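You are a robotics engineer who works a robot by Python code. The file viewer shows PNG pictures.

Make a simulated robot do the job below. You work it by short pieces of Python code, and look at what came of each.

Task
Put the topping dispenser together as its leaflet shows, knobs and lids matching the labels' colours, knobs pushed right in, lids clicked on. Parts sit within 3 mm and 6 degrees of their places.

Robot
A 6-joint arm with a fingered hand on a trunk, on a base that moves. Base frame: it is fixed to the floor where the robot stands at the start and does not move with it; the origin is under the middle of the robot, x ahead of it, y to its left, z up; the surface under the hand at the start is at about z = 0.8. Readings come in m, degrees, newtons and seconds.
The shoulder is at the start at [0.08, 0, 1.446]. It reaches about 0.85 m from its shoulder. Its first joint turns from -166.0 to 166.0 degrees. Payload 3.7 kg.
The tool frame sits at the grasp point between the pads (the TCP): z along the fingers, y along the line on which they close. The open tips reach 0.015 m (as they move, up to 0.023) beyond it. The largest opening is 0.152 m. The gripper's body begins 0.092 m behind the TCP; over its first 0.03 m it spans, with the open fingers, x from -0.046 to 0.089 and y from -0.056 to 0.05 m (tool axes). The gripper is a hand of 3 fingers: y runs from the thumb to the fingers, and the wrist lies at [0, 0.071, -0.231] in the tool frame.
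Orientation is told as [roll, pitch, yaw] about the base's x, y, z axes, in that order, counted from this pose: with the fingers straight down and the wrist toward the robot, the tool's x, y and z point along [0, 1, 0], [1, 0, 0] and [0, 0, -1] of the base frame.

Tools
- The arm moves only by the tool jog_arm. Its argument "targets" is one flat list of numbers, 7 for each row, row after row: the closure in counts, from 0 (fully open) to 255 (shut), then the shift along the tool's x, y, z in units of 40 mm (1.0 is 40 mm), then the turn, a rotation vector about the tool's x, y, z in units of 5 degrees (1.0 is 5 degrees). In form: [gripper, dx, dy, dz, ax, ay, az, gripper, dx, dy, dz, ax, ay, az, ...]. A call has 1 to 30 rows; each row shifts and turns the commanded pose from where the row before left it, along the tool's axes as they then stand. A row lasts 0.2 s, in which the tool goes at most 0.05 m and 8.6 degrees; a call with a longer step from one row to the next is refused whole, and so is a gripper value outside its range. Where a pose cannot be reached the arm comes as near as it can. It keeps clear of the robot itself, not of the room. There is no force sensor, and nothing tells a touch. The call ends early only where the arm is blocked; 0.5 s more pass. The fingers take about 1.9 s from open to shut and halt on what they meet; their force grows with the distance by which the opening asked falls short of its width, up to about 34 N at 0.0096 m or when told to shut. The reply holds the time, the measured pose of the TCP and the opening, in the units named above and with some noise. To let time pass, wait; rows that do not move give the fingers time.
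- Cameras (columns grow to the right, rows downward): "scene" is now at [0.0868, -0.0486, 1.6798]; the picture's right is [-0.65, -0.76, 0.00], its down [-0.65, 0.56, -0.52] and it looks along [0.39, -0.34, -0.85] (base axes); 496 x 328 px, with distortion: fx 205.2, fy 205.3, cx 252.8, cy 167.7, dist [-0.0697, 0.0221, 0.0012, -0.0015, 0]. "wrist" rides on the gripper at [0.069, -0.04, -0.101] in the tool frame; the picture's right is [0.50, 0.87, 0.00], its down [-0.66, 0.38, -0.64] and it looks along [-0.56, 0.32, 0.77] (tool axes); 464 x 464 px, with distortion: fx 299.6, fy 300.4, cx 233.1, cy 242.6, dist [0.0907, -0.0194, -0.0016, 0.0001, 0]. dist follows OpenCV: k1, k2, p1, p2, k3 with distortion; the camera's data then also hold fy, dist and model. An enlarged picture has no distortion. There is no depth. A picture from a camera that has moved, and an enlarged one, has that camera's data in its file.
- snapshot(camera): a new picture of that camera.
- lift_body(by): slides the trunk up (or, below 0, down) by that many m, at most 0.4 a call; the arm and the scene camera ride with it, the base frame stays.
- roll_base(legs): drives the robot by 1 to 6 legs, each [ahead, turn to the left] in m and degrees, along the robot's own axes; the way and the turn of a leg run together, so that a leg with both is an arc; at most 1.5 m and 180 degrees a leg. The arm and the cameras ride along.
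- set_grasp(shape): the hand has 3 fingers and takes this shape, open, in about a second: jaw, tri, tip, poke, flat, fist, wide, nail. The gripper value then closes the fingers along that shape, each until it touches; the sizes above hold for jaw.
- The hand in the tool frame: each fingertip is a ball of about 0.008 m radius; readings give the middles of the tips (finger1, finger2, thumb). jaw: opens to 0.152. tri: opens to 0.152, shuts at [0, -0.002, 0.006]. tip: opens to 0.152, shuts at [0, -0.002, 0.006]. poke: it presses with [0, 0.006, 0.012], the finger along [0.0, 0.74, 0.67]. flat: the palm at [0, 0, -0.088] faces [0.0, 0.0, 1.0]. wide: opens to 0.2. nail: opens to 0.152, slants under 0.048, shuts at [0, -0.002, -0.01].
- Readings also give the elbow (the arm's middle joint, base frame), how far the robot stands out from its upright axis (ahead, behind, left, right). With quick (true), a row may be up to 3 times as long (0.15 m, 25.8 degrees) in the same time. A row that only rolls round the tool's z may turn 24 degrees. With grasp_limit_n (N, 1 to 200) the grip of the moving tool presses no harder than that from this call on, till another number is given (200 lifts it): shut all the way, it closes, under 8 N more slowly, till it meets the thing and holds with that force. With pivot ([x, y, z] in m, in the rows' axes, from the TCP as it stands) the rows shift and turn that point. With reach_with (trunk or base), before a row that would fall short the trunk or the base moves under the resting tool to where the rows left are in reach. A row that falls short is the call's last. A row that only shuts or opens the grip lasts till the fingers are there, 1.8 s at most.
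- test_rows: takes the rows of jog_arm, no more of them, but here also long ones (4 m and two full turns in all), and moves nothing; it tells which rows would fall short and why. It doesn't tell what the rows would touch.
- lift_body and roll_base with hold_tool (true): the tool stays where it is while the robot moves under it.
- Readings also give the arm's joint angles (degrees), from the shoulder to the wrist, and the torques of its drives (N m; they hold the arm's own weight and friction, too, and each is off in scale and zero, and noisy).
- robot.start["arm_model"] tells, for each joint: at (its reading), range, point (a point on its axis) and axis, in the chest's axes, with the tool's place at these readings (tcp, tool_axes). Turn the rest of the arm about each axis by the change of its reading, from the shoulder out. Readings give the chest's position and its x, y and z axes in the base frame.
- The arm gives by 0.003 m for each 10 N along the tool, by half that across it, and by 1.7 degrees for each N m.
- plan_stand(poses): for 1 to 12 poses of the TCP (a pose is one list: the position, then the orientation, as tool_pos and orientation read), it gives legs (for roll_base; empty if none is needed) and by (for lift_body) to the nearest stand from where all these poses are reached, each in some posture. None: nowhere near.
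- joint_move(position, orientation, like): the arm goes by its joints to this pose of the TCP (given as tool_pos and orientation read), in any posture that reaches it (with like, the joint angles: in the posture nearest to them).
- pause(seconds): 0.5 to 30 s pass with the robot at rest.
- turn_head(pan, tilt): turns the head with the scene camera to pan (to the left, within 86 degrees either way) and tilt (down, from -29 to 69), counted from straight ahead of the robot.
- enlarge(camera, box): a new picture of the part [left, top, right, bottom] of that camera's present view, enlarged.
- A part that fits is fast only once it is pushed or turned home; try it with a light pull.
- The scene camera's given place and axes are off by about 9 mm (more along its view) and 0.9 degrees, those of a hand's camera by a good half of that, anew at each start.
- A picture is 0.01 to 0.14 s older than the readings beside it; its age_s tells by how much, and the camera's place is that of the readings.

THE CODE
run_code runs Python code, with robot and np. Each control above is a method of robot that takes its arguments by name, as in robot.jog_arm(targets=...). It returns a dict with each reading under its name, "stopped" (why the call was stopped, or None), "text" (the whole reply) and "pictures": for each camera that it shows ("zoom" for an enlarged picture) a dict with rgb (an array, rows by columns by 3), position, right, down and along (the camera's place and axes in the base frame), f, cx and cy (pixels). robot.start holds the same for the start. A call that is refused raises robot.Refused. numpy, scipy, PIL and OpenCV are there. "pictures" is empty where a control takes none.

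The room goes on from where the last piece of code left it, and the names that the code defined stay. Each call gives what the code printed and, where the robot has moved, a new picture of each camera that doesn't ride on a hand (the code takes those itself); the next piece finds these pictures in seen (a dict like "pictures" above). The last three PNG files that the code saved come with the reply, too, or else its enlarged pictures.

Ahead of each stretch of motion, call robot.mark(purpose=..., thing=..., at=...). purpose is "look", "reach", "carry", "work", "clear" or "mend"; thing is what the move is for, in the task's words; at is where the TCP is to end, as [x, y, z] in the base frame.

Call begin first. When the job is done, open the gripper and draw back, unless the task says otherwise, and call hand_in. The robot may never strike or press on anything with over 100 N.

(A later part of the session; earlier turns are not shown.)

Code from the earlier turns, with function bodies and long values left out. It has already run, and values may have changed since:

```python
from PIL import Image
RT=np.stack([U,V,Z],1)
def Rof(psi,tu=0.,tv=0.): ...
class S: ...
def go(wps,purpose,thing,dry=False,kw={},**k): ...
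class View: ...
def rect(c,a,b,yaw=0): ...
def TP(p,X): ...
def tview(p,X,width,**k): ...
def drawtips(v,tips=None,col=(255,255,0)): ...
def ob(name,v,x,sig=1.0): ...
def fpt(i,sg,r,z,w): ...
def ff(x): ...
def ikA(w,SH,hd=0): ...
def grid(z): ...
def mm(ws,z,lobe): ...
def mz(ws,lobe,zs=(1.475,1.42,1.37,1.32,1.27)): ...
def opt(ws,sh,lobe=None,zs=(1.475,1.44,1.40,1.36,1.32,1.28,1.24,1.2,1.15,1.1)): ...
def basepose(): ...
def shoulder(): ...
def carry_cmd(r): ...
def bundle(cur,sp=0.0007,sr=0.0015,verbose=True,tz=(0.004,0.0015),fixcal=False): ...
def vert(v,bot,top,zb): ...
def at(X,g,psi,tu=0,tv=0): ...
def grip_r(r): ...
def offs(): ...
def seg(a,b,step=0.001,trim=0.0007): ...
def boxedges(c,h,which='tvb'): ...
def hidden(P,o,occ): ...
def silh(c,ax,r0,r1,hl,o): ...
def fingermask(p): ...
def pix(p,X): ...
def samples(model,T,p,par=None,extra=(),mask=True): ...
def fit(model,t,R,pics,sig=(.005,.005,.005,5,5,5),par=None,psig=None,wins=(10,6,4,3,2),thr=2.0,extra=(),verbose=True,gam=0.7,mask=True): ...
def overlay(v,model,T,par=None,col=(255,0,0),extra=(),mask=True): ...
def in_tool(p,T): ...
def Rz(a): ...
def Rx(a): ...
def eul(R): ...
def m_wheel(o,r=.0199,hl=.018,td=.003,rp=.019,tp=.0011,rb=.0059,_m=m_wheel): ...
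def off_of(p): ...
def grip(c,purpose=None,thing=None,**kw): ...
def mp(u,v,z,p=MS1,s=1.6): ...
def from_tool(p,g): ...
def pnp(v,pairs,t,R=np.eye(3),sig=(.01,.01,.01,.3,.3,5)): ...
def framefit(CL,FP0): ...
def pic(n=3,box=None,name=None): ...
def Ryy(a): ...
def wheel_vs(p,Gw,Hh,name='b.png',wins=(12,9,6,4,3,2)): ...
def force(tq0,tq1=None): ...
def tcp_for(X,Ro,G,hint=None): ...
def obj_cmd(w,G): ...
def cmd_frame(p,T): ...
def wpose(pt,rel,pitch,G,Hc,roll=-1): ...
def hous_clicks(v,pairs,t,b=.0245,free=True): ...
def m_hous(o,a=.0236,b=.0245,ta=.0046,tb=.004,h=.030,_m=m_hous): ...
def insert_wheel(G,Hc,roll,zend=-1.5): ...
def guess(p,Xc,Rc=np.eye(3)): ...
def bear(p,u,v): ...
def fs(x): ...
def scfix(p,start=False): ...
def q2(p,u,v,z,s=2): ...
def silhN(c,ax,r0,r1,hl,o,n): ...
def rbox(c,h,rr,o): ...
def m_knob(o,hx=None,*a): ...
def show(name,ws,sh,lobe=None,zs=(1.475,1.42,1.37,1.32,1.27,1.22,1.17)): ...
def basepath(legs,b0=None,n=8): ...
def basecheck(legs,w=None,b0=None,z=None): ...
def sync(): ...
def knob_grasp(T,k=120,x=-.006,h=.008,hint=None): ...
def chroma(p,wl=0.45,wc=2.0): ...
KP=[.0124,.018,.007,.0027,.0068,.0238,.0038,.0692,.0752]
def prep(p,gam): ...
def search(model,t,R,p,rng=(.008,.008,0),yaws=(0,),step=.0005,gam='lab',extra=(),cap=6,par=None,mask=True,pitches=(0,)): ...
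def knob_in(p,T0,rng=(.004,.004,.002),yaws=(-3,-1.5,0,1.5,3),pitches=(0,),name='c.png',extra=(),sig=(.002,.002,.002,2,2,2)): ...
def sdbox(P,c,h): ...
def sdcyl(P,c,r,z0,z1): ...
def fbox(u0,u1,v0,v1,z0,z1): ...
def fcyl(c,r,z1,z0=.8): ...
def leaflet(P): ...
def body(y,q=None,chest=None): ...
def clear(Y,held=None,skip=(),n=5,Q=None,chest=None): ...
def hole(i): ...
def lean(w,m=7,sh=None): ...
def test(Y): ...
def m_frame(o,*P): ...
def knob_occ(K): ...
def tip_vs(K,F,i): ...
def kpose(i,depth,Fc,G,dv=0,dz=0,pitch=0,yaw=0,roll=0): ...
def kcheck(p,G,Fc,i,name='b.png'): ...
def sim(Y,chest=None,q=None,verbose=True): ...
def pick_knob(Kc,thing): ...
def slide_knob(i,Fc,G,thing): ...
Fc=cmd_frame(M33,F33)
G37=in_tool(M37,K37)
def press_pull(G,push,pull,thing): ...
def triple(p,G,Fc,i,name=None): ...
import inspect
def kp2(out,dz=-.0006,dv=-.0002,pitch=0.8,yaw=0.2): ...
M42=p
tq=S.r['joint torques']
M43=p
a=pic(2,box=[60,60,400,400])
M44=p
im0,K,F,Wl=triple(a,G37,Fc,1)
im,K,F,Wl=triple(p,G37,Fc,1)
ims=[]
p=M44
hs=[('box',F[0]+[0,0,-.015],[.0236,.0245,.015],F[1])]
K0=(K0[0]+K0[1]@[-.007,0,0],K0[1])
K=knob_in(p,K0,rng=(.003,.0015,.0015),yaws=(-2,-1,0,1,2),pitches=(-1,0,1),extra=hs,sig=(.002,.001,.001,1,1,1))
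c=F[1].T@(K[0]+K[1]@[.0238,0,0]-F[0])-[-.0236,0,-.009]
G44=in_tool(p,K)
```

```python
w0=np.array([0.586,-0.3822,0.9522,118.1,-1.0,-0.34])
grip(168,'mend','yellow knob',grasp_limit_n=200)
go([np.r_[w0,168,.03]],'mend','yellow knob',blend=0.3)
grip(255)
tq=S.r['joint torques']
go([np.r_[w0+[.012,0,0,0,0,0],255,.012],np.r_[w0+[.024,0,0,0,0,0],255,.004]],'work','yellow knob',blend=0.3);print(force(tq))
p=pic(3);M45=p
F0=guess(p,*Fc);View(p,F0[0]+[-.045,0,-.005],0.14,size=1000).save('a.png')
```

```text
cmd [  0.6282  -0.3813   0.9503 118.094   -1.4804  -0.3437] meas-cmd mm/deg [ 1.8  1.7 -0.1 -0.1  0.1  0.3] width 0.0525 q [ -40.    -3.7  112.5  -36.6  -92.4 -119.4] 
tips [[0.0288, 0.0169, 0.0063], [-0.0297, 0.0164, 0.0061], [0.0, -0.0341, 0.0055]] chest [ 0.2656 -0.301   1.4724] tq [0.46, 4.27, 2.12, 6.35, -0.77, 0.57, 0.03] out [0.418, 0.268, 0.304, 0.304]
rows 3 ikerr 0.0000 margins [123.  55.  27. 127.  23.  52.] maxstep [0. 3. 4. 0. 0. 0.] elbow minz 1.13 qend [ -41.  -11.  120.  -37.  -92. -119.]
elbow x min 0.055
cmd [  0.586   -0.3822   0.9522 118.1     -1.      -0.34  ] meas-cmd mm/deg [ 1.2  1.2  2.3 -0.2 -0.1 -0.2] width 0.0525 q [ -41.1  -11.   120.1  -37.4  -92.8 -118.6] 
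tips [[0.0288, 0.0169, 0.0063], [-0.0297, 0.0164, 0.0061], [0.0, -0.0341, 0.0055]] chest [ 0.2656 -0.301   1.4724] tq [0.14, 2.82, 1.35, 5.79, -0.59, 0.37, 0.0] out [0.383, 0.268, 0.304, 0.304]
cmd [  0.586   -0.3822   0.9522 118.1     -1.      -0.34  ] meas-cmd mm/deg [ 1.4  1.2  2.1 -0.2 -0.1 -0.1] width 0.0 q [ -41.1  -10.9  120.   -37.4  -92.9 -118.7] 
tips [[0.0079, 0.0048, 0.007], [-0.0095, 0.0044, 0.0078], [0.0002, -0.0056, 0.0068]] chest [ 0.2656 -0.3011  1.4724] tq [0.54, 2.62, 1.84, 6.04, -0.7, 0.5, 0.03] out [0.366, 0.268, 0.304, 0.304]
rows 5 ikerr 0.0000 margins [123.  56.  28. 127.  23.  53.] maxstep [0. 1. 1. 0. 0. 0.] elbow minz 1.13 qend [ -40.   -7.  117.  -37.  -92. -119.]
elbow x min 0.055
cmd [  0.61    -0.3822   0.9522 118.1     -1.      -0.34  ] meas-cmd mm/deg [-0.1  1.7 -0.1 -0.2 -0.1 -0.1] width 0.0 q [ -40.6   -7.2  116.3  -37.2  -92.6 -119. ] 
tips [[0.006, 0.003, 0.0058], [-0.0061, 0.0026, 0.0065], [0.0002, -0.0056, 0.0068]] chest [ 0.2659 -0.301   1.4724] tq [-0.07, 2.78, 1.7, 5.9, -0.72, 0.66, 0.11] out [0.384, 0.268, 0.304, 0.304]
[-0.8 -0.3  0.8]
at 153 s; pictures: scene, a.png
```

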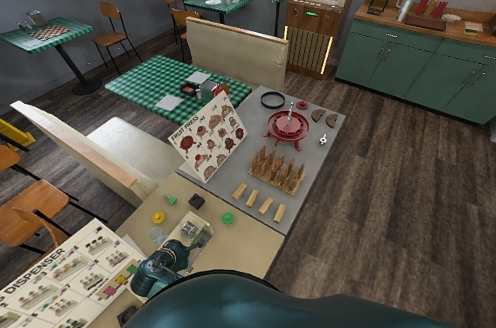

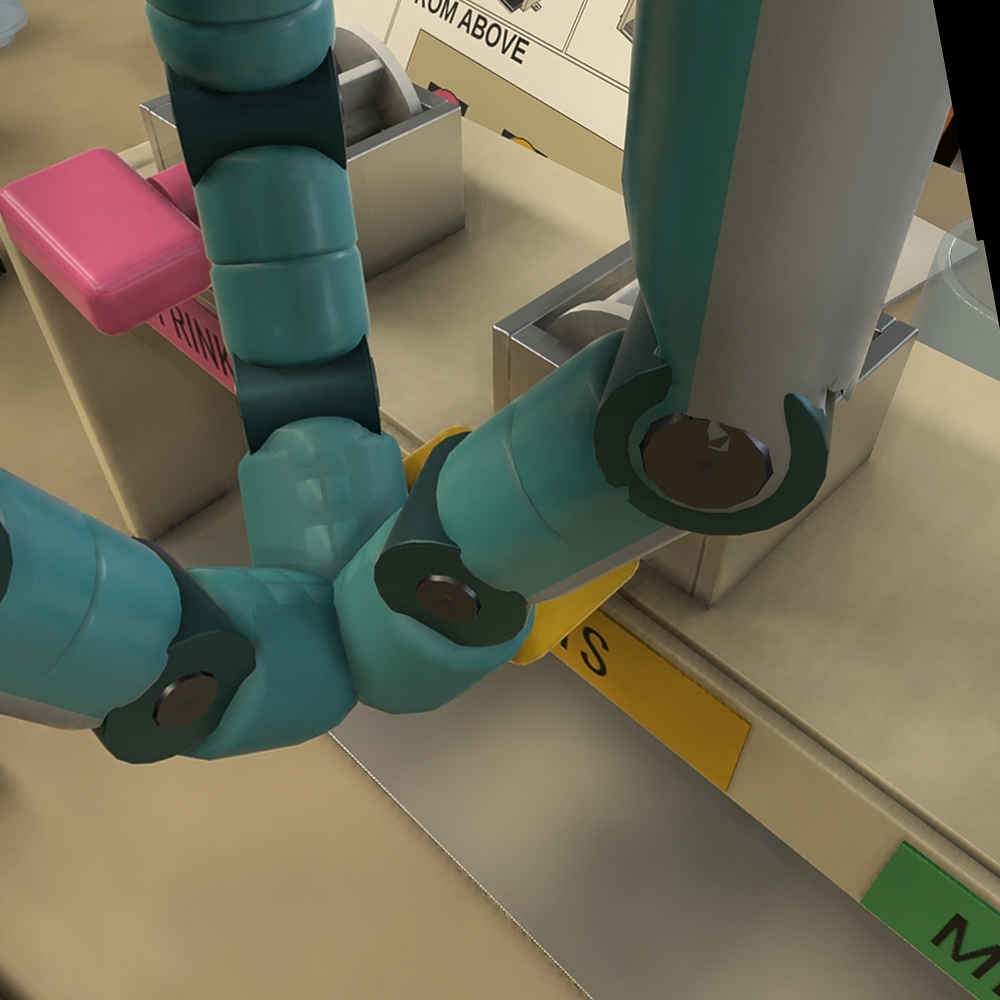

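```python
def press_to(Fmax,d,step,maxd,thing,tq,g=None,first=None):
    d=np.array(d,float);w=S.w.copy();s=0;g=S.g if g is None else g;f=0
    while s<maxd-1e-9:
        st=first if (first and s==0) else step
        s=min(maxd,s+st)
        go([np.r_[w+np.r_[d*s,0,0,0],g,.004]],'work',thing,blend=0.3)
        Fv=force(tq);f=-Fv@d;print('   pressed %.1f mm'%(s*1e3),Fv)
        if f>=Fmax: break
    return f
press_to(13,[1,0,0],.005,.018,'yellow knob',tq,first=.008)
p=pic(3);M46=p
F0=guess(p,*Fc);overlay(View(p,F0[0]+[-.045,0,-.005],0.14,size=1000),m_knob,(F0[0]+[-.0474,0,-.009],F0[1])).save('a.png')
```

```text
rows 3 ikerr 0.0000 margins [124.  59.  31. 127.  23.  52.] maxstep [0. 1. 1. 0. 0. 0.] elbow minz 1.13 qend [ -40.   -6.  115.  -37.  -92. -120.]
elbow x min 0.073
cmd [  0.618   -0.3822   0.9522 118.1     -1.      -0.34  ] meas-cmd mm/deg [-6.   2.1 -0.1  0.1 -0.6  0. ] width 0.0 q [ -40.1   -6.2  115.3  -36.7  -92.7 -119.8] 
tips [[0.0057, 0.0027, 0.0059], [-0.0052, 0.0029, 0.0041], [-0.0002, -0.0053, 0.0062]] chest [ 0.2628 -0.3003  1.4734] tq [0.84, 6.74, 1.41, 6.68, -0.88, 3.65, 0.68] out [0.387, 0.268, 0.304, 0.304]
   pressed 8.0 mm [-11.8   4.    5.2]
rows 2 ikerr 0.0000 margins [124.  61.  33. 127.  23.  52.] maxstep [0. 0. 0. 0. 0. 0.] elbow minz 1.13 qend [ -40.   -5.  114.  -37.  -92. -120.]
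elbow x min 0.081
cmd [  0.623   -0.3822   0.9522 118.1     -1.      -0.34  ] meas-cmd mm/deg [-10.7   2.2   0.4   0.1  -1.   -0. ] width 0.0 q [ -40.1   -5.7  114.8  -36.7  -93.  -120. ] 
tips [[0.0057, 0.0027, 0.0059], [-0.0052, 0.0029, 0.0041], [-0.0002, -0.0053, 0.0062]] chest [ 0.261  -0.2999  1.4727] tq [0.78, 11.07, 1.6, 7.44, -0.97, 5.92, 1.3] out [0.387, 0.268, 0.304, 0.304]
   pressed 13.0 mm [-21.1   5.8   7.6]
at 154 s; pictures: scene, a.png
```

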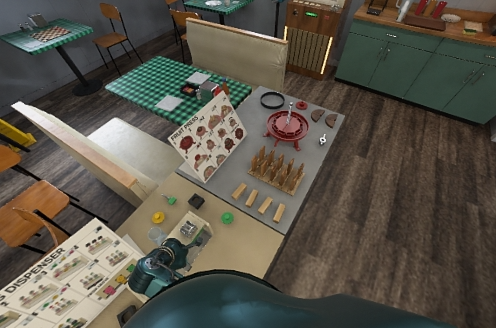

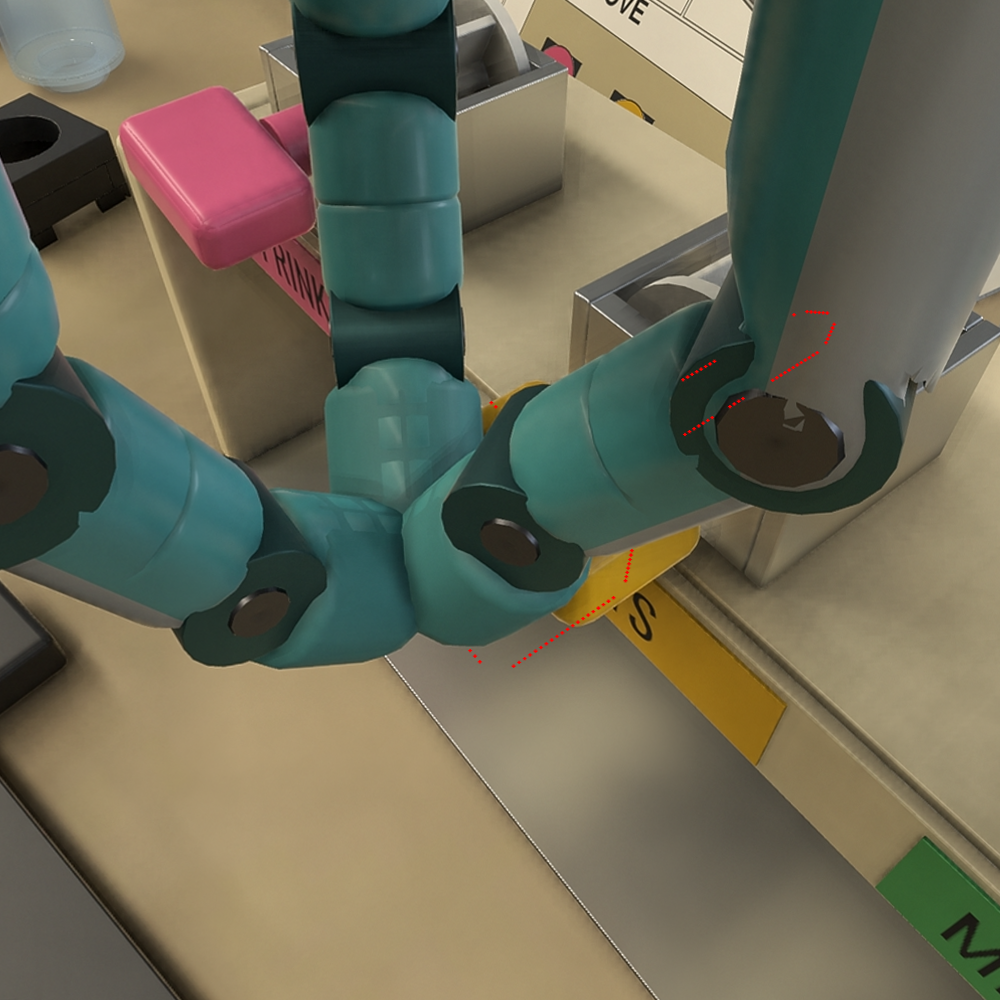

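```python
w1=np.array([0.6285,-0.3822,0.9503,118.1,-1.0,-0.34])
go([np.r_[w0+[.014,0,0,0,0,0],255,.012],np.r_[w0+[.008,0,0,0,0,0],210,.004],np.r_[w0+[.012,0,-.001,0,0,0],166,.004],np.r_[w0+[.022,0,-.002,0,0,0],160,.005],np.r_[w1,162,.01]],'reach','yellow knob',blend=0.3)
p=pic(3);M47=p
im,K,F,Wl=triple(p,G37,Fc,1)
Image.fromarray(np.asarray(im)).save('b.png')
drawtips(View(p,F[0]+[-.035,0.02,-.005],0.18,size=1000)).save('a.png')
```

```text
rows 10 ikerr 0.0000 margins [124.  57.  29. 127.  23.  52.] maxstep [0. 2. 2. 0. 0. 0.] elbow minz 1.13 qend [ -39.   -4.  112.  -37.  -91. -120.]
elbow x min 0.064
cmd [  0.6285  -0.3822   0.9503 118.1     -1.      -0.34  ] meas-cmd mm/deg [-21.1   3.3  -2.    1.   -2.3  -0. ] width 0.0546 q [ -40.    -5.3  113.3  -36.4  -92.9 -121.1] 
tips [[0.0304, 0.0169, 0.0058], [-0.0172, 0.0098, 0.0004], [-0.0007, -0.0384, 0.006]] chest [ 0.256  -0.2998  1.4734] tq [1.15, 20.99, 1.51, 12.06, -1.44, 11.56, 2.99] out [0.404, 0.268, 0.304, 0.304]
collar [-4.8 -1.4 -2.5] rpy [ 0.5  0.4 -1. ] wheel [ 1.6 -0.9  0.7] [ 0.1 -0.1  0.1]
at 157 s; pictures: scene, b.png, a.png
```

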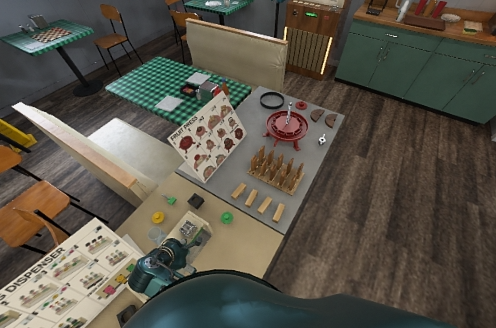

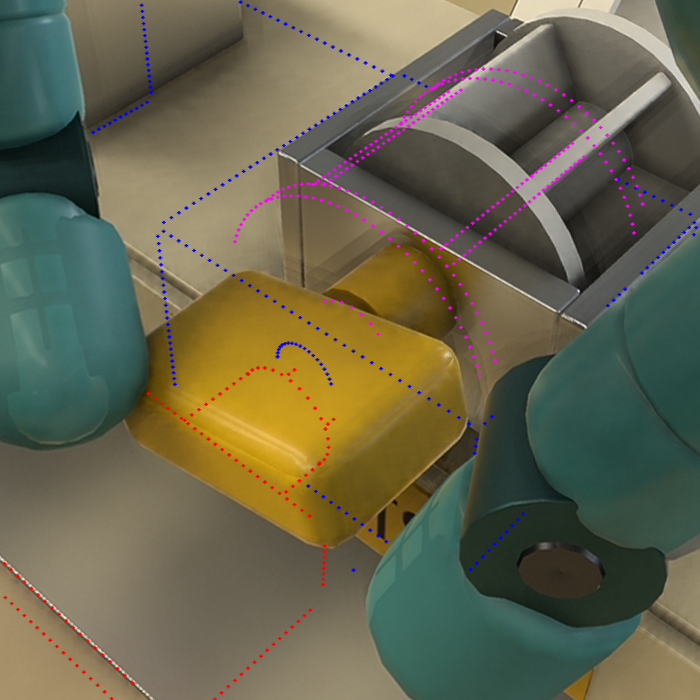

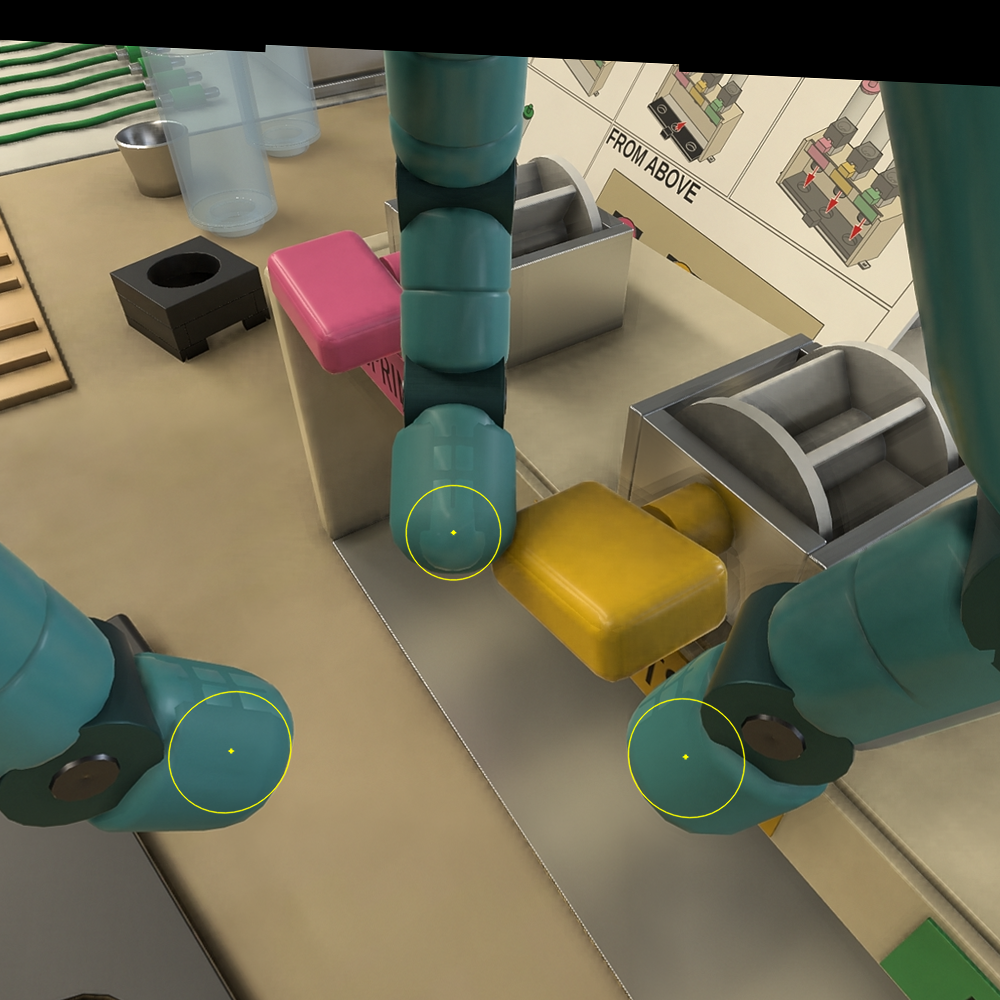

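```python
print(force(tq))
go([np.r_[w1+[-.031,0,0,0,0,0],158,.012]],'mend','yellow knob',blend=0.3);print(force(tq))
p=pic(3);M48=p
prep(p,'lab');F0=guess(p,*Fc)
K0=(F0[0]+[-.0474,0,-.009],F0[1])
F=search(m_frame,*F0,p,(.006,.003,.002),extra=knob_occ(K0),step=.0005)
F=fit(m_frame,*F,p,wins=(4,3,2),sig=(.0015,.0015,.001,.15,.15,.3),extra=knob_occ(K0))
best=None
K0=(F[0]+F[1]@[-.0474,0,-.009],F[1]@Rx(-15))
K=fit(m_knob,*K0,p,wins=(14,10,6,4,3,2),sig=(.001,.001,.001,10,1,1),gam='lab');print(eul(F[1].T@K[1]),F[1].T@(K[0]-F[0]))
drawtips(overlay(overlay(View(p,F[0]+[-.035,0.02,-.005],0.18,size=1200),m_knob,K),m_frame,F,col=(0,0,255),extra=knob_occ(K))).save('a.png')
```

```text
[-44.    9.3   9.1]
rows 4 ikerr 0.0000 margins [124.  58.  31. 127.  23.  52.] maxstep [0. 2. 2. 0. 0. 0.] elbow minz 1.13 qend [ -40.   -8.  116.  -37.  -92. -119.]
elbow x min 0.069
cmd [  0.5975  -0.3822   0.9503 118.1     -1.      -0.34  ] meas-cmd mm/deg [ 1.1  0.6 -0.5 -0.   0.1 -0. ] width 0.0674 q [ -40.8   -9.3  117.9  -37.   -92.2 -118.5] 
tips [[0.0308, 0.0182, 0.0059], [-0.0501, 0.0287, 0.0058], [-0.0001, -0.0351, 0.0065]] chest [ 0.2657 -0.3009  1.4741] tq [-0.59, 2.65, 2.08, 6.32, -0.82, 0.39, 0.05] out [0.393, 0.268, 0.304, 0.304]
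[ 0.6 -1.1 -1.5]
fit [ 0.6826 -0.3815  0.9511] shift mm [ 0.3  0.6 -0.3] turn [-0.1  0.1  0.1] +- [0.3 0.3 0.3 0.1 0.1 0.1]  n 302/439 med 0.20
Traceback (most recent call last):
  File "code100", line 10, in <module>
    K=fit(m_knob,*K0,p,wins=(14,10,6,4,3,2),sig=(.001,.001,.001,10,1,1),gam='lab');print(eul(F[1].T@K[1]),F[1].T@(K[0]-F[0]))
TypeError: ufunc 'power' not supported for the input types, and the inputs could not be safely coerced to any supported types according to the casting rule ''safe''
at 158 s; pictures: scene, 613_zoom.png, 614_zoom.png, 615_zoom.png
```

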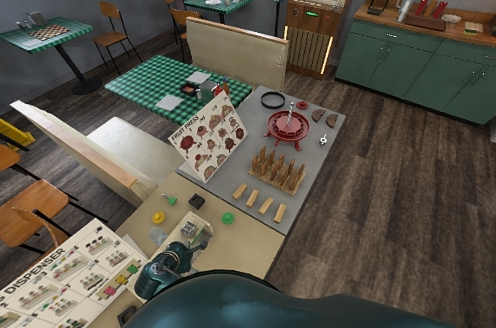

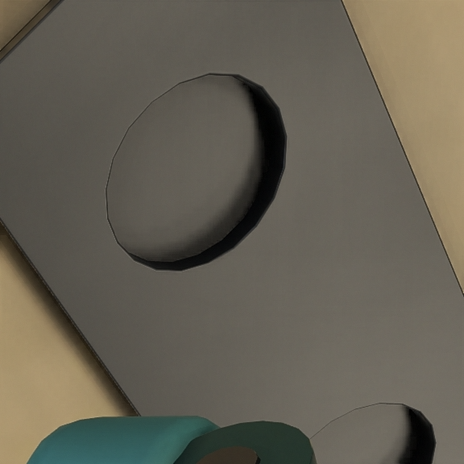

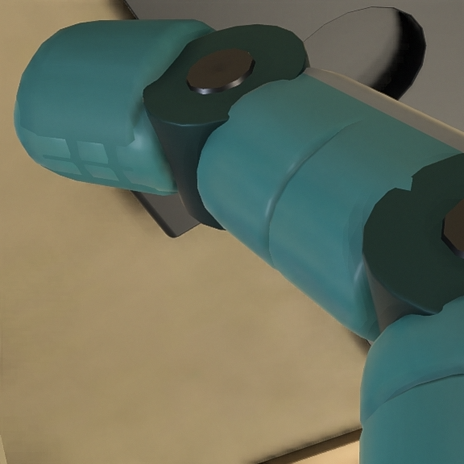

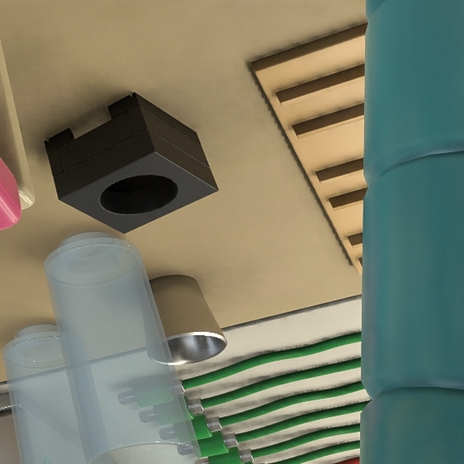

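```python
p=M48
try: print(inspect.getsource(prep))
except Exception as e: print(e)
print(p.keys())
def fitk(p,K0,sig,wins=(14,10,6,4,3,2),extra=()):
    prep(p,'lab');return fit(m_knob,*K0,p,wins=wins,sig=sig,gam='lab',extra=extra)
try:
    K=fitk(p,K0,(.001,.001,.001,10,1,1))
except Exception as e:
    import traceback;traceback.print_exc()
print(eul(F[1].T@K[1]),F[1].T@(K[0]-F[0]))
drawtips(overlay(overlay(View(p,F[0]+[-.035,0.02,-.005],0.18,size=1200),m_knob,K),m_frame,F,col=(0,0,255),extra=knob_occ(K))).save('a.png')
```

```text
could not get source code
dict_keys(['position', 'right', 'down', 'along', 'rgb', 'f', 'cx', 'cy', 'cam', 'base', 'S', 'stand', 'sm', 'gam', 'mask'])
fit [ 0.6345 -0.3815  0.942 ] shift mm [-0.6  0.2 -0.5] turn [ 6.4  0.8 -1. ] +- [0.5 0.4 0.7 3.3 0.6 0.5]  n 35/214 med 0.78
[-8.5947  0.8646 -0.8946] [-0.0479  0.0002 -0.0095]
at 158 s; pictures: a.png
```

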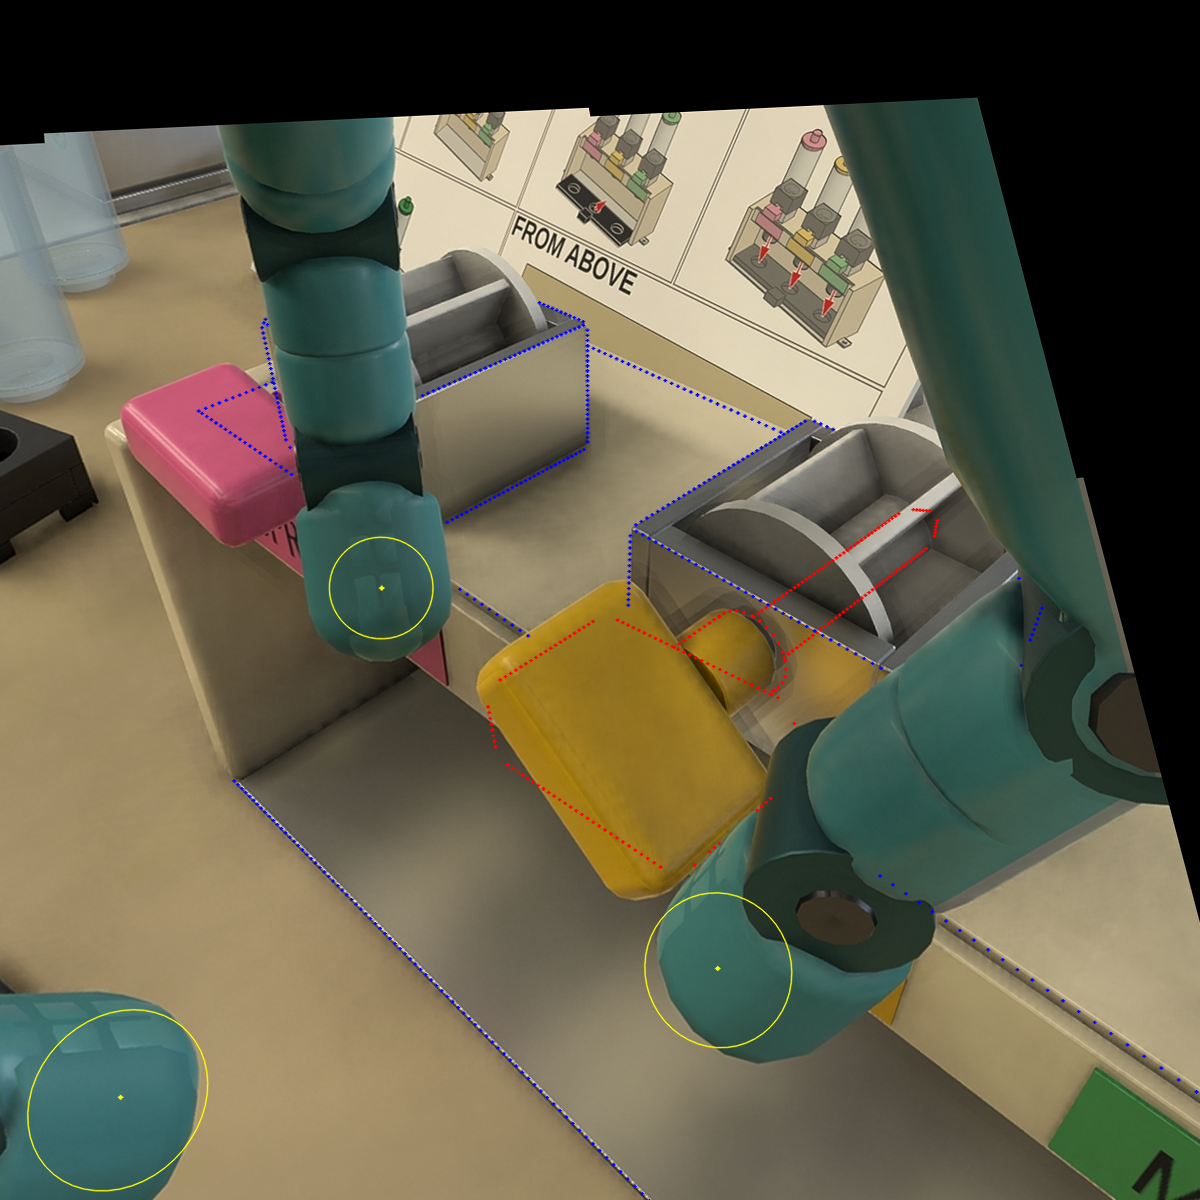

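```python
for r0 in (20,28):
    K0=(F[0]+F[1]@[-.049,0,-.009],F[1]@Rx(r0))
    K=fitk(p,K0,(.0015,.001,.001,10,1,1));print(eul(F[1].T@K[1]),F[1].T@(K[0]-F[0]))
drawtips(overlay(overlay(View(p,F[0]+[-.035,0.0,-.005],0.12,size=1000),m_knob,K),m_frame,F,col=(0,0,255),extra=knob_occ(K))).save('a.png')
Kc=cmd_frame(p,K);Fc48=cmd_frame(p,F);print(Kc[0],eul(Kc[1]),Fc48[0],eul(Fc48[1]))
r=robot.snapshot(camera='wrist');print(r.keys());print(r['text'])
```

```text
fit [ 0.6325 -0.3809  0.9428] shift mm [-1.   0.8  0.3] turn [13.7  0.9 -1.9] +- [0.3 0.3 0.4 1.1 0.6 0.4]  n 93/231 med 0.55
[33.6652  0.9965 -1.6342] [-0.05    0.0008 -0.0087]
fit [ 0.6325 -0.3808  0.9428] shift mm [-1.   0.9  0.3] turn [ 6.   0.9 -1.7] +- [0.3 0.3 0.4 1.1 0.6 0.4]  n 92/231 med 0.49
[33.9921  0.9901 -1.5776] [-0.05    0.0009 -0.0087]
[ 0.6318 -0.3823  0.9441] [33.9584  1.2708 -1.3654] [ 0.6818 -0.383   0.9526] [-0.026   0.2815  0.2128]
dict_keys(['stopped', 'text', 'taken', 'pictures'])
taken
at 158 s; pictures: a.png
```

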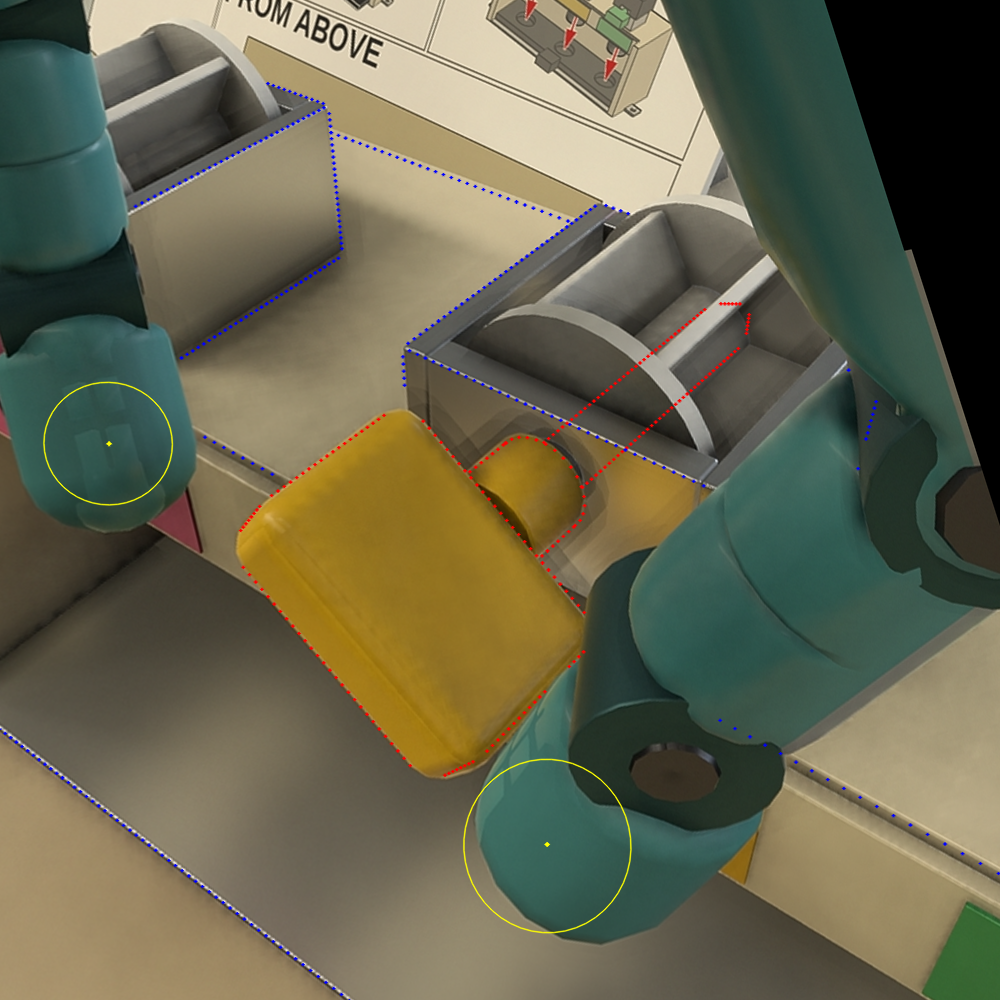

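```python
Gk=(G37[0].copy(),G37[1].copy())
Rn=RT.T@Rof(120,0,0);Gk=(Rn.T@np.array([.0052,0,-.007]),Rn.T);print(Gk[0])
ax0=np.array([0.6318,-0.3829,0.9437])
def kw_(du,roll): return tcp_for(ax0+[du,0,0],Rx(roll),Gk)
wp=[np.r_[kw_(-.031,18),142,.012],np.r_[kw_(-.022,27),140,.012],np.r_[kw_(0,28),145,.01]]
print(np.array(wp).round(4))
Y=go(wp,'mend','yellow knob',dry=True,blend=0.4)
print(type(Y))
clear(Y,skip=('k1',),n=8)
```

```text
[-0.0045 -0.0026  0.007 ]
[[  0.5956  -0.3851   0.9504 120.       0.      18.     142.       0.012 ]
 [  0.6046  -0.3861   0.9499 120.      -0.      27.     140.       0.012 ]
 [  0.6266  -0.3862   0.9499 120.       0.      28.     145.       0.01  ]]
rows 7 ikerr 0.0000 margins [128.  56.  27. 132.  25.  36.] maxstep [ 8.  2.  3. 10.  2.  5.] elbow minz 1.13 qend [ -14.   -3.  112.   -1.  -88. -135.]
elbow x min 0.057
<class 'numpy.ndarray'>
clear: ['h2/finger -11@7', 'top/finger -2@7', 'h1/finger 3@7', 'h0/finger 32@0', 'k0/finger 34@0', 'h2/palm 47@7', 'h1/palm 50@7', 'h2/cam 66@7']
at 158 s; pictures: none, as the robot has not moved
```

```python
for psi in (120,105,135):
  for pit in (0,12,20):
    for roll in (18,24):
        Rn=RT.T@Rof(psi,pit,0);Gt=(Rn.T@np.array([.0052,0,-.007]),Rn.T)
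        w=tcp_for(ax0,Rx(roll),Gt)
        Y=np.array([np.r_[S.w,158],np.r_[(S.w+w)/2,155],np.r_[w,155]])
        print(psi,pit,roll,end=' ');clear(Y,skip=('k1',),n=4)
```

```text
120 0 18 clear: ['h2/finger 1@2', 'h1/finger 2@2', 'top/finger 4@2', 'h0/finger 32@0']
120 0 24 clear: ['h2/finger -7@2', 'top/finger 1@2', 'h1/finger 2@2', 'h0/finger 32@0']
120 12 18 clear: ['h1/finger 3@2', 'h2/finger 7@2', 'top/finger 8@2', 'h0/finger 32@0']
120 12 24 clear: ['h2/finger -1@2', 'h1/finger 3@2', 'top/finger 4@2', 'h0/finger 32@0']
120 20 18 clear: ['h1/finger 3@2', 'top/finger 10@2', 'h2/finger 10@2', 'h0/finger 32@0']
120 20 24 clear: ['h1/finger 3@2', 'h2/finger 6@2', 'top/finger 7@2', 'h0/finger 32@0']
105 0 18 clear: ['h1/finger -8@2', 'h2/finger 4@2', 'top/finger 9@2', 'h0/finger 32@0']
105 0 24 clear: ['h1/finger -6@2', 'h2/finger 1@2', 'top/finger 7@2', 'h0/finger 32@0']
105 12 18 clear: ['h1/finger -5@2', 'top/finger 9@2', 'h2/finger 13@2', 'h0/finger 32@0']
105 12 24 clear: ['h1/finger -5@2', 'top/finger 7@2', 'h2/finger 11@2', 'h0/finger 32@0']
105 20 18 clear: ['h1/finger -5@2', 'top/finger 10@2', 'h2/finger 18@2', 'h0/finger 32@0']
105 20 24 clear: ['h1/finger -4@2', 'top/finger 7@2', 'h2/finger 17@2', 'h0/finger 32@0']
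135 0 18 clear: ['h1/finger -4@2', 'top/finger 5@2', 'h2/finger 10@2', 'h0/finger 32@0']
135 0 24 clear: ['h1/finger -4@2', 'top/finger 3@2', 'h2/finger 4@2', 'h0/finger 32@0']
135 12 18 clear: ['h1/finger -4@2', 'top/finger 11@2', 'h2/finger 15@2', 'h0/finger 32@0']
135 12 24 clear: ['h1/finger -4@2', 'h2/finger 7@2', 'top/finger 8@2', 'h0/finger 32@0']
135 20 18 clear: ['h1/finger -3@2', 'top/finger 14@2', 'h2/finger 17@2', 'h0/finger 32@0']
135 20 24 clear: ['h1/finger -3@2', 'h2/finger 10@2', 'top/finger 11@2', 'h0/finger 32@0']
at 158 s; pictures: none, as the robot has not moved
```

```python
wa=np.array([0.6262,-0.3829,0.9507,120,0,0.])
wp=[np.r_[wa+[-.027,0,.018,0,0,0],165,.015],np.r_[wa+[-.020,0,.033,0,0,0],200,.012],np.r_[wa+[-.003,0,.034,0,0,0],226,.008]]
Y=go(wp,'mend','yellow knob',dry=True,blend=0.4);clear(Y,skip=('k1',))
go(wp,'mend','yellow knob',blend=0.4)
p=pic(2);M49=p
drawtips(View(p,guess(p,*Fc48)[0]+[-.045,0.0,.005],0.14,size=900)).save('a.png')
```

```text
rows 6 ikerr 0.0000 margins [124.  56.  24. 127.  19.  47.] maxstep [0. 1. 3. 1. 2. 2.] elbow minz 1.13 qend [ -39.   -5.  121.  -36.  -96. -125.]
elbow x min 0.063
clear: ['h1/finger 22@6', 'top/finger 31@0', 'h0/finger 32@0', 'k0/finger 34@0', 'h2/finger 34@0']
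rows 6 ikerr 0.0000 margins [124.  56.  24. 127.  19.  47.] maxstep [0. 1. 3. 1. 2. 2.] elbow minz 1.13 qend [ -39.   -5.  121.  -36.  -96. -125.]
elbow x min 0.063
cmd [  0.6232  -0.3829   0.9847 120.       0.       0.    ] meas-cmd mm/deg [ 0.7  0.1 -1.2 -0.  -0.3  0.2] width 0.0184 q [ -39.    -4.4  120.5  -35.8  -95.8 -125.2] 
tips [[0.0139, 0.008, 0.005], [-0.0136, 0.0082, 0.0053], [0.0004, -0.0158, 0.0052]] chest [ 0.2663 -0.3013  1.473 ] tq [0.06, 2.86, 2.13, 7.18, -0.7, 0.67, 0.03] out [0.405, 0.268, 0.304, 0.304]
at 160 s; pictures: scene, a.png
```

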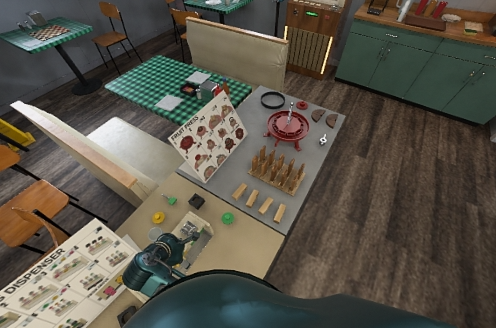

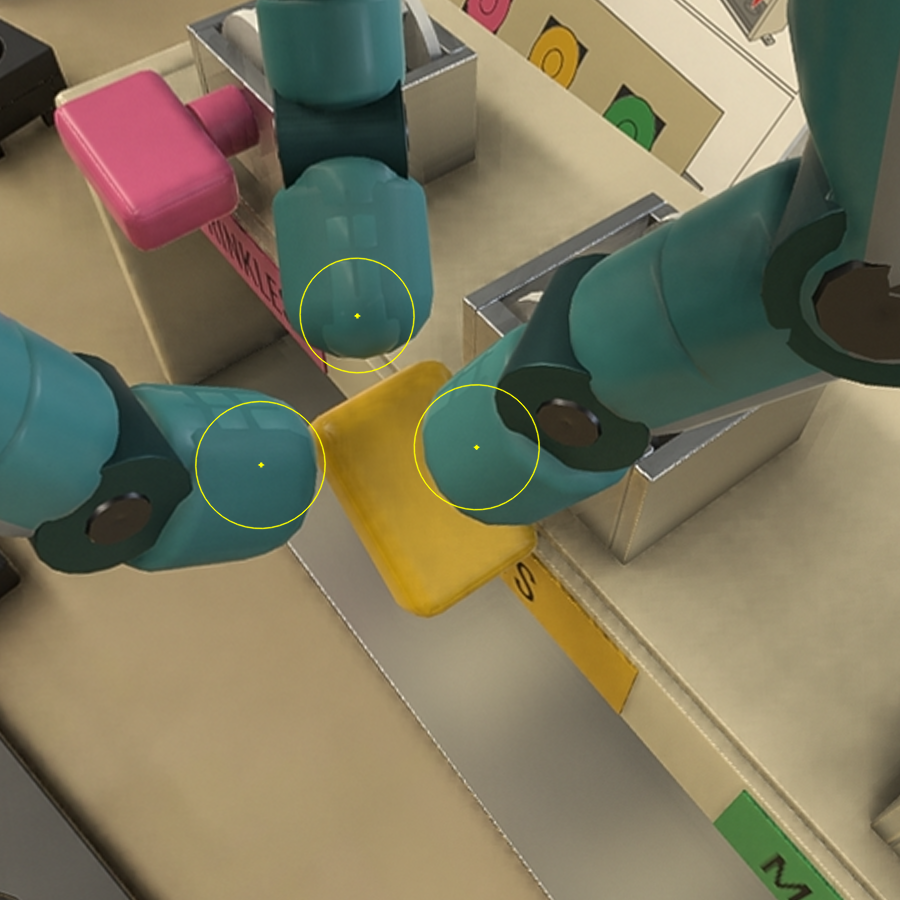

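```python
tq=S.r['joint torques']
go([np.r_[wa+[-.003,0,.022,0,0,0],226,.005],np.r_[wa+[-.003,0,.0135,0,0,0],226,.003]],'mend','yellow knob',blend=0.4);print(force(tq))
p=pic(2);M50=p
F0=guess(p,*Fc48)
drawtips(overlay(View(p,F0[0]+[-.045,0.0,.005],0.14,size=900),m_knob,(F0[0]+[-.05,0,-.009],F0[1]))).save('a.png')
```

```text
rows 7 ikerr 0.0000 margins [125.  60.  26. 128.  20.  47.] maxstep [0. 0. 1. 0. 1. 1.] elbow minz 1.13 qend [ -39.   -6.  118.  -36.  -92. -122.]
elbow x min 0.080
cmd [  0.6232  -0.3829   0.9642 120.       0.       0.    ] meas-cmd mm/deg [ 0.8  2.5 -0.4 -0.  -0.2  0.1] width 0.0164 q [ -39.6   -5.2  117.1  -35.8  -92.6 -122.2] 
tips [[0.014, 0.0092, 0.0058], [-0.0143, 0.0076, 0.0056], [0.0002, -0.0168, 0.0055]] chest [ 0.266  -0.3013  1.473 ] tq [0.66, 3.6, 1.67, 5.76, -0.57, 0.77, -0.04] out [0.404, 0.268, 0.304, 0.304]
[-1.   1.6  3.4]
at 162 s; pictures: scene, a.png
```

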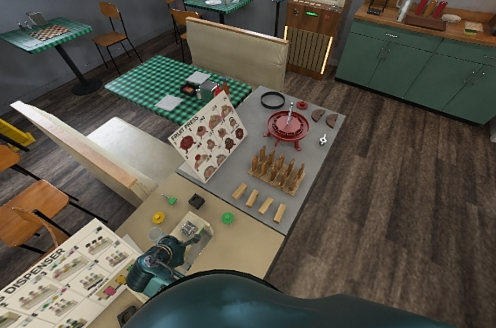

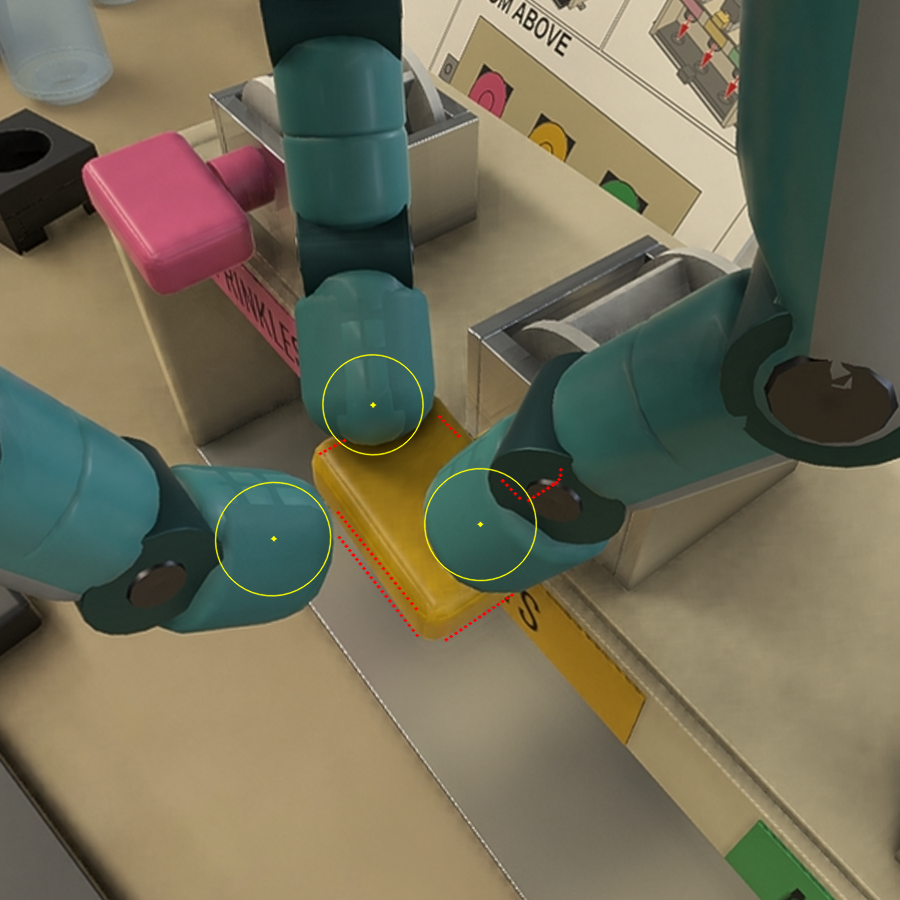

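```python
go([np.r_[wa+[-.003,-.001,.018,0,0,0],226,.005]],'reach','yellow knob',blend=0.4)
grip(156)
go([np.r_[wa+[-.001,-.001,.0,0,0,0],156,.008]],'reach','yellow knob',blend=0.4)
p=pic(3);M51=p
im,K,F,Wl=triple(p,Gk,Fc48,1)
Image.fromarray(np.asarray(im)).save('b.png');print(in_tool(p,K)[0],Gk[0],cmd_frame(p,K)[0],cmd_frame(p,F)[0])
```

```text
rows 2 ikerr 0.0000 margins [125.  60.  29. 128.  22.  49.] maxstep [0. 0. 0. 0. 0. 0.] elbow minz 1.13 qend [ -39.   -6.  118.  -36.  -93. -123.]
elbow x min 0.080
cmd [  0.6232  -0.3839   0.9687 120.       0.       0.    ] meas-cmd mm/deg [ 1.4  1.8 -0.4 -0.  -0.2  0.2] width 0.0164 q [ -39.2   -5.3  118.1  -35.7  -93.1 -123.1] 
tips [[0.014, 0.0092, 0.0058], [-0.0143, 0.0076, 0.0056], [0.0002, -0.0168, 0.0055]] chest [ 0.266  -0.3013  1.473 ] tq [-0.04, 3.5, 1.8, 6.3, -0.85, 0.57, -0.01] out [0.404, 0.268, 0.304, 0.304]
cmd [  0.6232  -0.3839   0.9687 120.       0.       0.    ] meas-cmd mm/deg [ 1.3  2.  -0.6 -0.  -0.2  0.1] width 0.058 q [ -39.3   -5.3  118.1  -35.7  -93.1 -123. ] 
tips [[0.0323, 0.019, 0.0061], [-0.0323, 0.0188, 0.0063], [-0.0004, -0.038, 0.0055]] chest [ 0.266  -0.3013  1.473 ] tq [0.06, 3.39, 2.02, 6.11, -0.69, 0.61, -0.03] out [0.416, 0.268, 0.304, 0.304]
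rows 4 ikerr 0.0000 margins [125.  60.  29. 128.  23.  49.] maxstep [0. 0. 1. 0. 1. 1.] elbow minz 1.13 qend [ -39.   -6.  115.  -36.  -90. -121.]
elbow x min 0.080
cmd [  0.6252  -0.3839   0.9507 120.       0.       0.    ] meas-cmd mm/deg [ 0.9  2.9 -1.  -0.  -0.2  0.2] width 0.0582 q [ -39.3   -5.5  114.2  -35.6  -89.9 -120.7] 
tips [[0.0334, 0.0187, 0.0053], [-0.0323, 0.0188, 0.0063], [-0.0004, -0.038, 0.0055]] chest [ 0.2659 -0.3013  1.473 ] tq [0.57, 3.77, 1.88, 6.32, -0.83, 0.7, 0.03] out [0.418, 0.268, 0.304, 0.304]
collar [-3.9 -1.1  2. ] rpy [ 0.2 -0.9 -0.6] wheel [-1.7 -0.9  1.1] [-0.7 -0.9 -0.4]
[-0.0068 -0.0029  0.0055] [-0.0045 -0.0026  0.007 ] [ 0.6325 -0.383   0.9452] [ 0.6839 -0.382   0.9524]
at 165 s; pictures: scene, b.png
```

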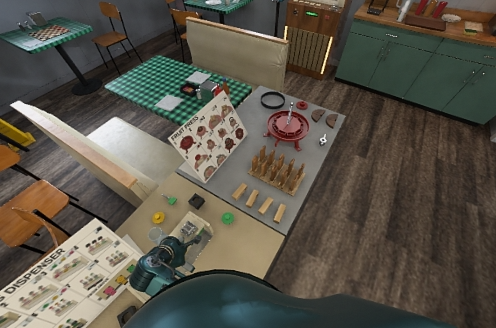

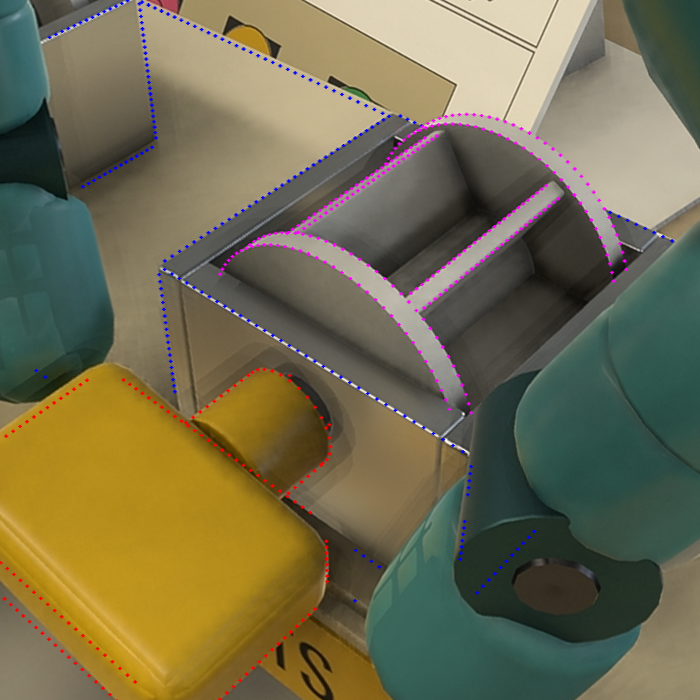

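```python
K0=(F[0]+F[1]@[-.05,0,-.009],F[1]@Rx(4))
hs=[('box',F[0]+[0,0,-.015],[.0236,.0245,.015],F[1])]
K=fitk(p,K0,(.0015,.0005,.0005,5,.7,.7),wins=(8,6,4,3,2),extra=hs);print(eul(F[1].T@K[1]),F[1].T@(K[0]-F[0]))
Kc=cmd_frame(p,K);Fc=cmd_frame(p,F);print(Kc[0],Fc[0])
w=tcp_for(Kc[0],Rx(min(5,eul(Kc[1])[0])),Gk);print(w)
go([np.r_[w,160,.004]],'reach','yellow knob')
grip(194,grasp_limit_n=10)
p=pic(3,box=[60,60,400,400]);M52=p
F0=guess(p,*Fc);prep(p,'lab');K0=guess(p,*Kc)
F=search(m_frame,*F0,p,(.004,.003,.002),extra=knob_occ(K0),step=.0005)
F=fit(m_frame,*F,p,wins=(4,3,2),sig=(.0015,.0015,.001,.15,.15,.3),extra=knob_occ(K0))
hs=[('box',F[0]+[0,0,-.015],[.0236,.0245,.015],F[1])]
K=fitk(p,(F[0]+F[1]@[-.05,0,-.009],K0[1]),(.0015,.0006,.0006,4,.7,.7),wins=(8,6,4,3,2),extra=hs);print(eul(F[1].T@K[1]),F[1].T@(K[0]-F[0]))
G52=in_tool(p,K);print(G52[0])
drawtips(overlay(overlay(View(p,F[0]+[-.035,0.0,-.005],0.12,size=1000),m_knob,K,extra=hs),m_frame,F,col=(0,0,255),extra=knob_occ(K))).save('a.png')
```

```text
fit [ 0.6322 -0.3806  0.9434] shift mm [-0.4  0.1  0.3] turn [ 6.5 -0.3 -0.1] +- [0.1 0.2 0.3 1.  0.6 0.4]  n 147/192 med 0.45
[10.492  -0.3235 -0.0936] [-0.0504  0.0001 -0.0087]
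[ 0.6334 -0.3821  0.9439] [ 0.6839 -0.382   0.9524]
[  0.6282  -0.3827   0.9509 120.       0.       5.    ]
rows 3 ikerr 0.0000 margins [126.  60.  32. 130.  26.  49.] maxstep [2. 0. 0. 3. 0. 1.] elbow minz 1.13 qend [ -35.   -5.  115.  -30.  -89. -123.]
elbow x min 0.080
cmd [  0.6282  -0.3827   0.9509 120.       0.       5.    ] meas-cmd mm/deg [ 1.6  0.7 -1.3  0.1 -0.  -0.2] width 0.0565 q [ -35.1   -5.4  115.   -29.7  -88.9 -122.9] 
tips [[0.0319, 0.019, 0.0062], [-0.0321, 0.018, 0.0056], [0.0005, -0.0372, 0.0064]] chest [ 0.266  -0.3014  1.473 ] tq [-0.39, 3.25, 1.68, 6.27, -0.73, 0.75, 0.06] out [0.421, 0.268, 0.304, 0.304]
cmd [  0.6282  -0.3827   0.9509 120.       0.       5.    ] meas-cmd mm/deg [ 1.6  0.3 -1.5  0.1  0.  -0.3] width 0.039 q [ -35.2   -5.4  115.   -29.8  -88.8 -122.8] 
tips [[0.0131, 0.0069, 0.0006], [-0.0246, 0.0147, 0.0059], [-0.0001, -0.028, 0.0064]] chest [ 0.2661 -0.3015  1.473 ] tq [0.14, 3.42, 1.59, 6.74, -0.48, 0.52, 0.06] out [0.416, 0.268, 0.304, 0.304]
fit [ 0.6833 -0.383   0.9523] shift mm [-0.   0.4 -0.2] turn [ 0.1 -0.  -0. ] +- [0.2 0.3 0.2 0.1 0.1 0.1]  n 281/523 med 0.31
fit [ 0.6324 -0.3825  0.9442] shift mm [-0.9  0.6  0.6] turn [-0.5  0.3 -0.3] +- [0.1 0.2 0.3 1.2 0.5 0.4]  n 98/120 med 0.38
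[ 9.9137 -0.0206 -0.3944] [-0.0509  0.0006 -0.0084]
[-0.0043 -0.0019  0.006 ]
at 167 s; pictures: scene, a.png
```

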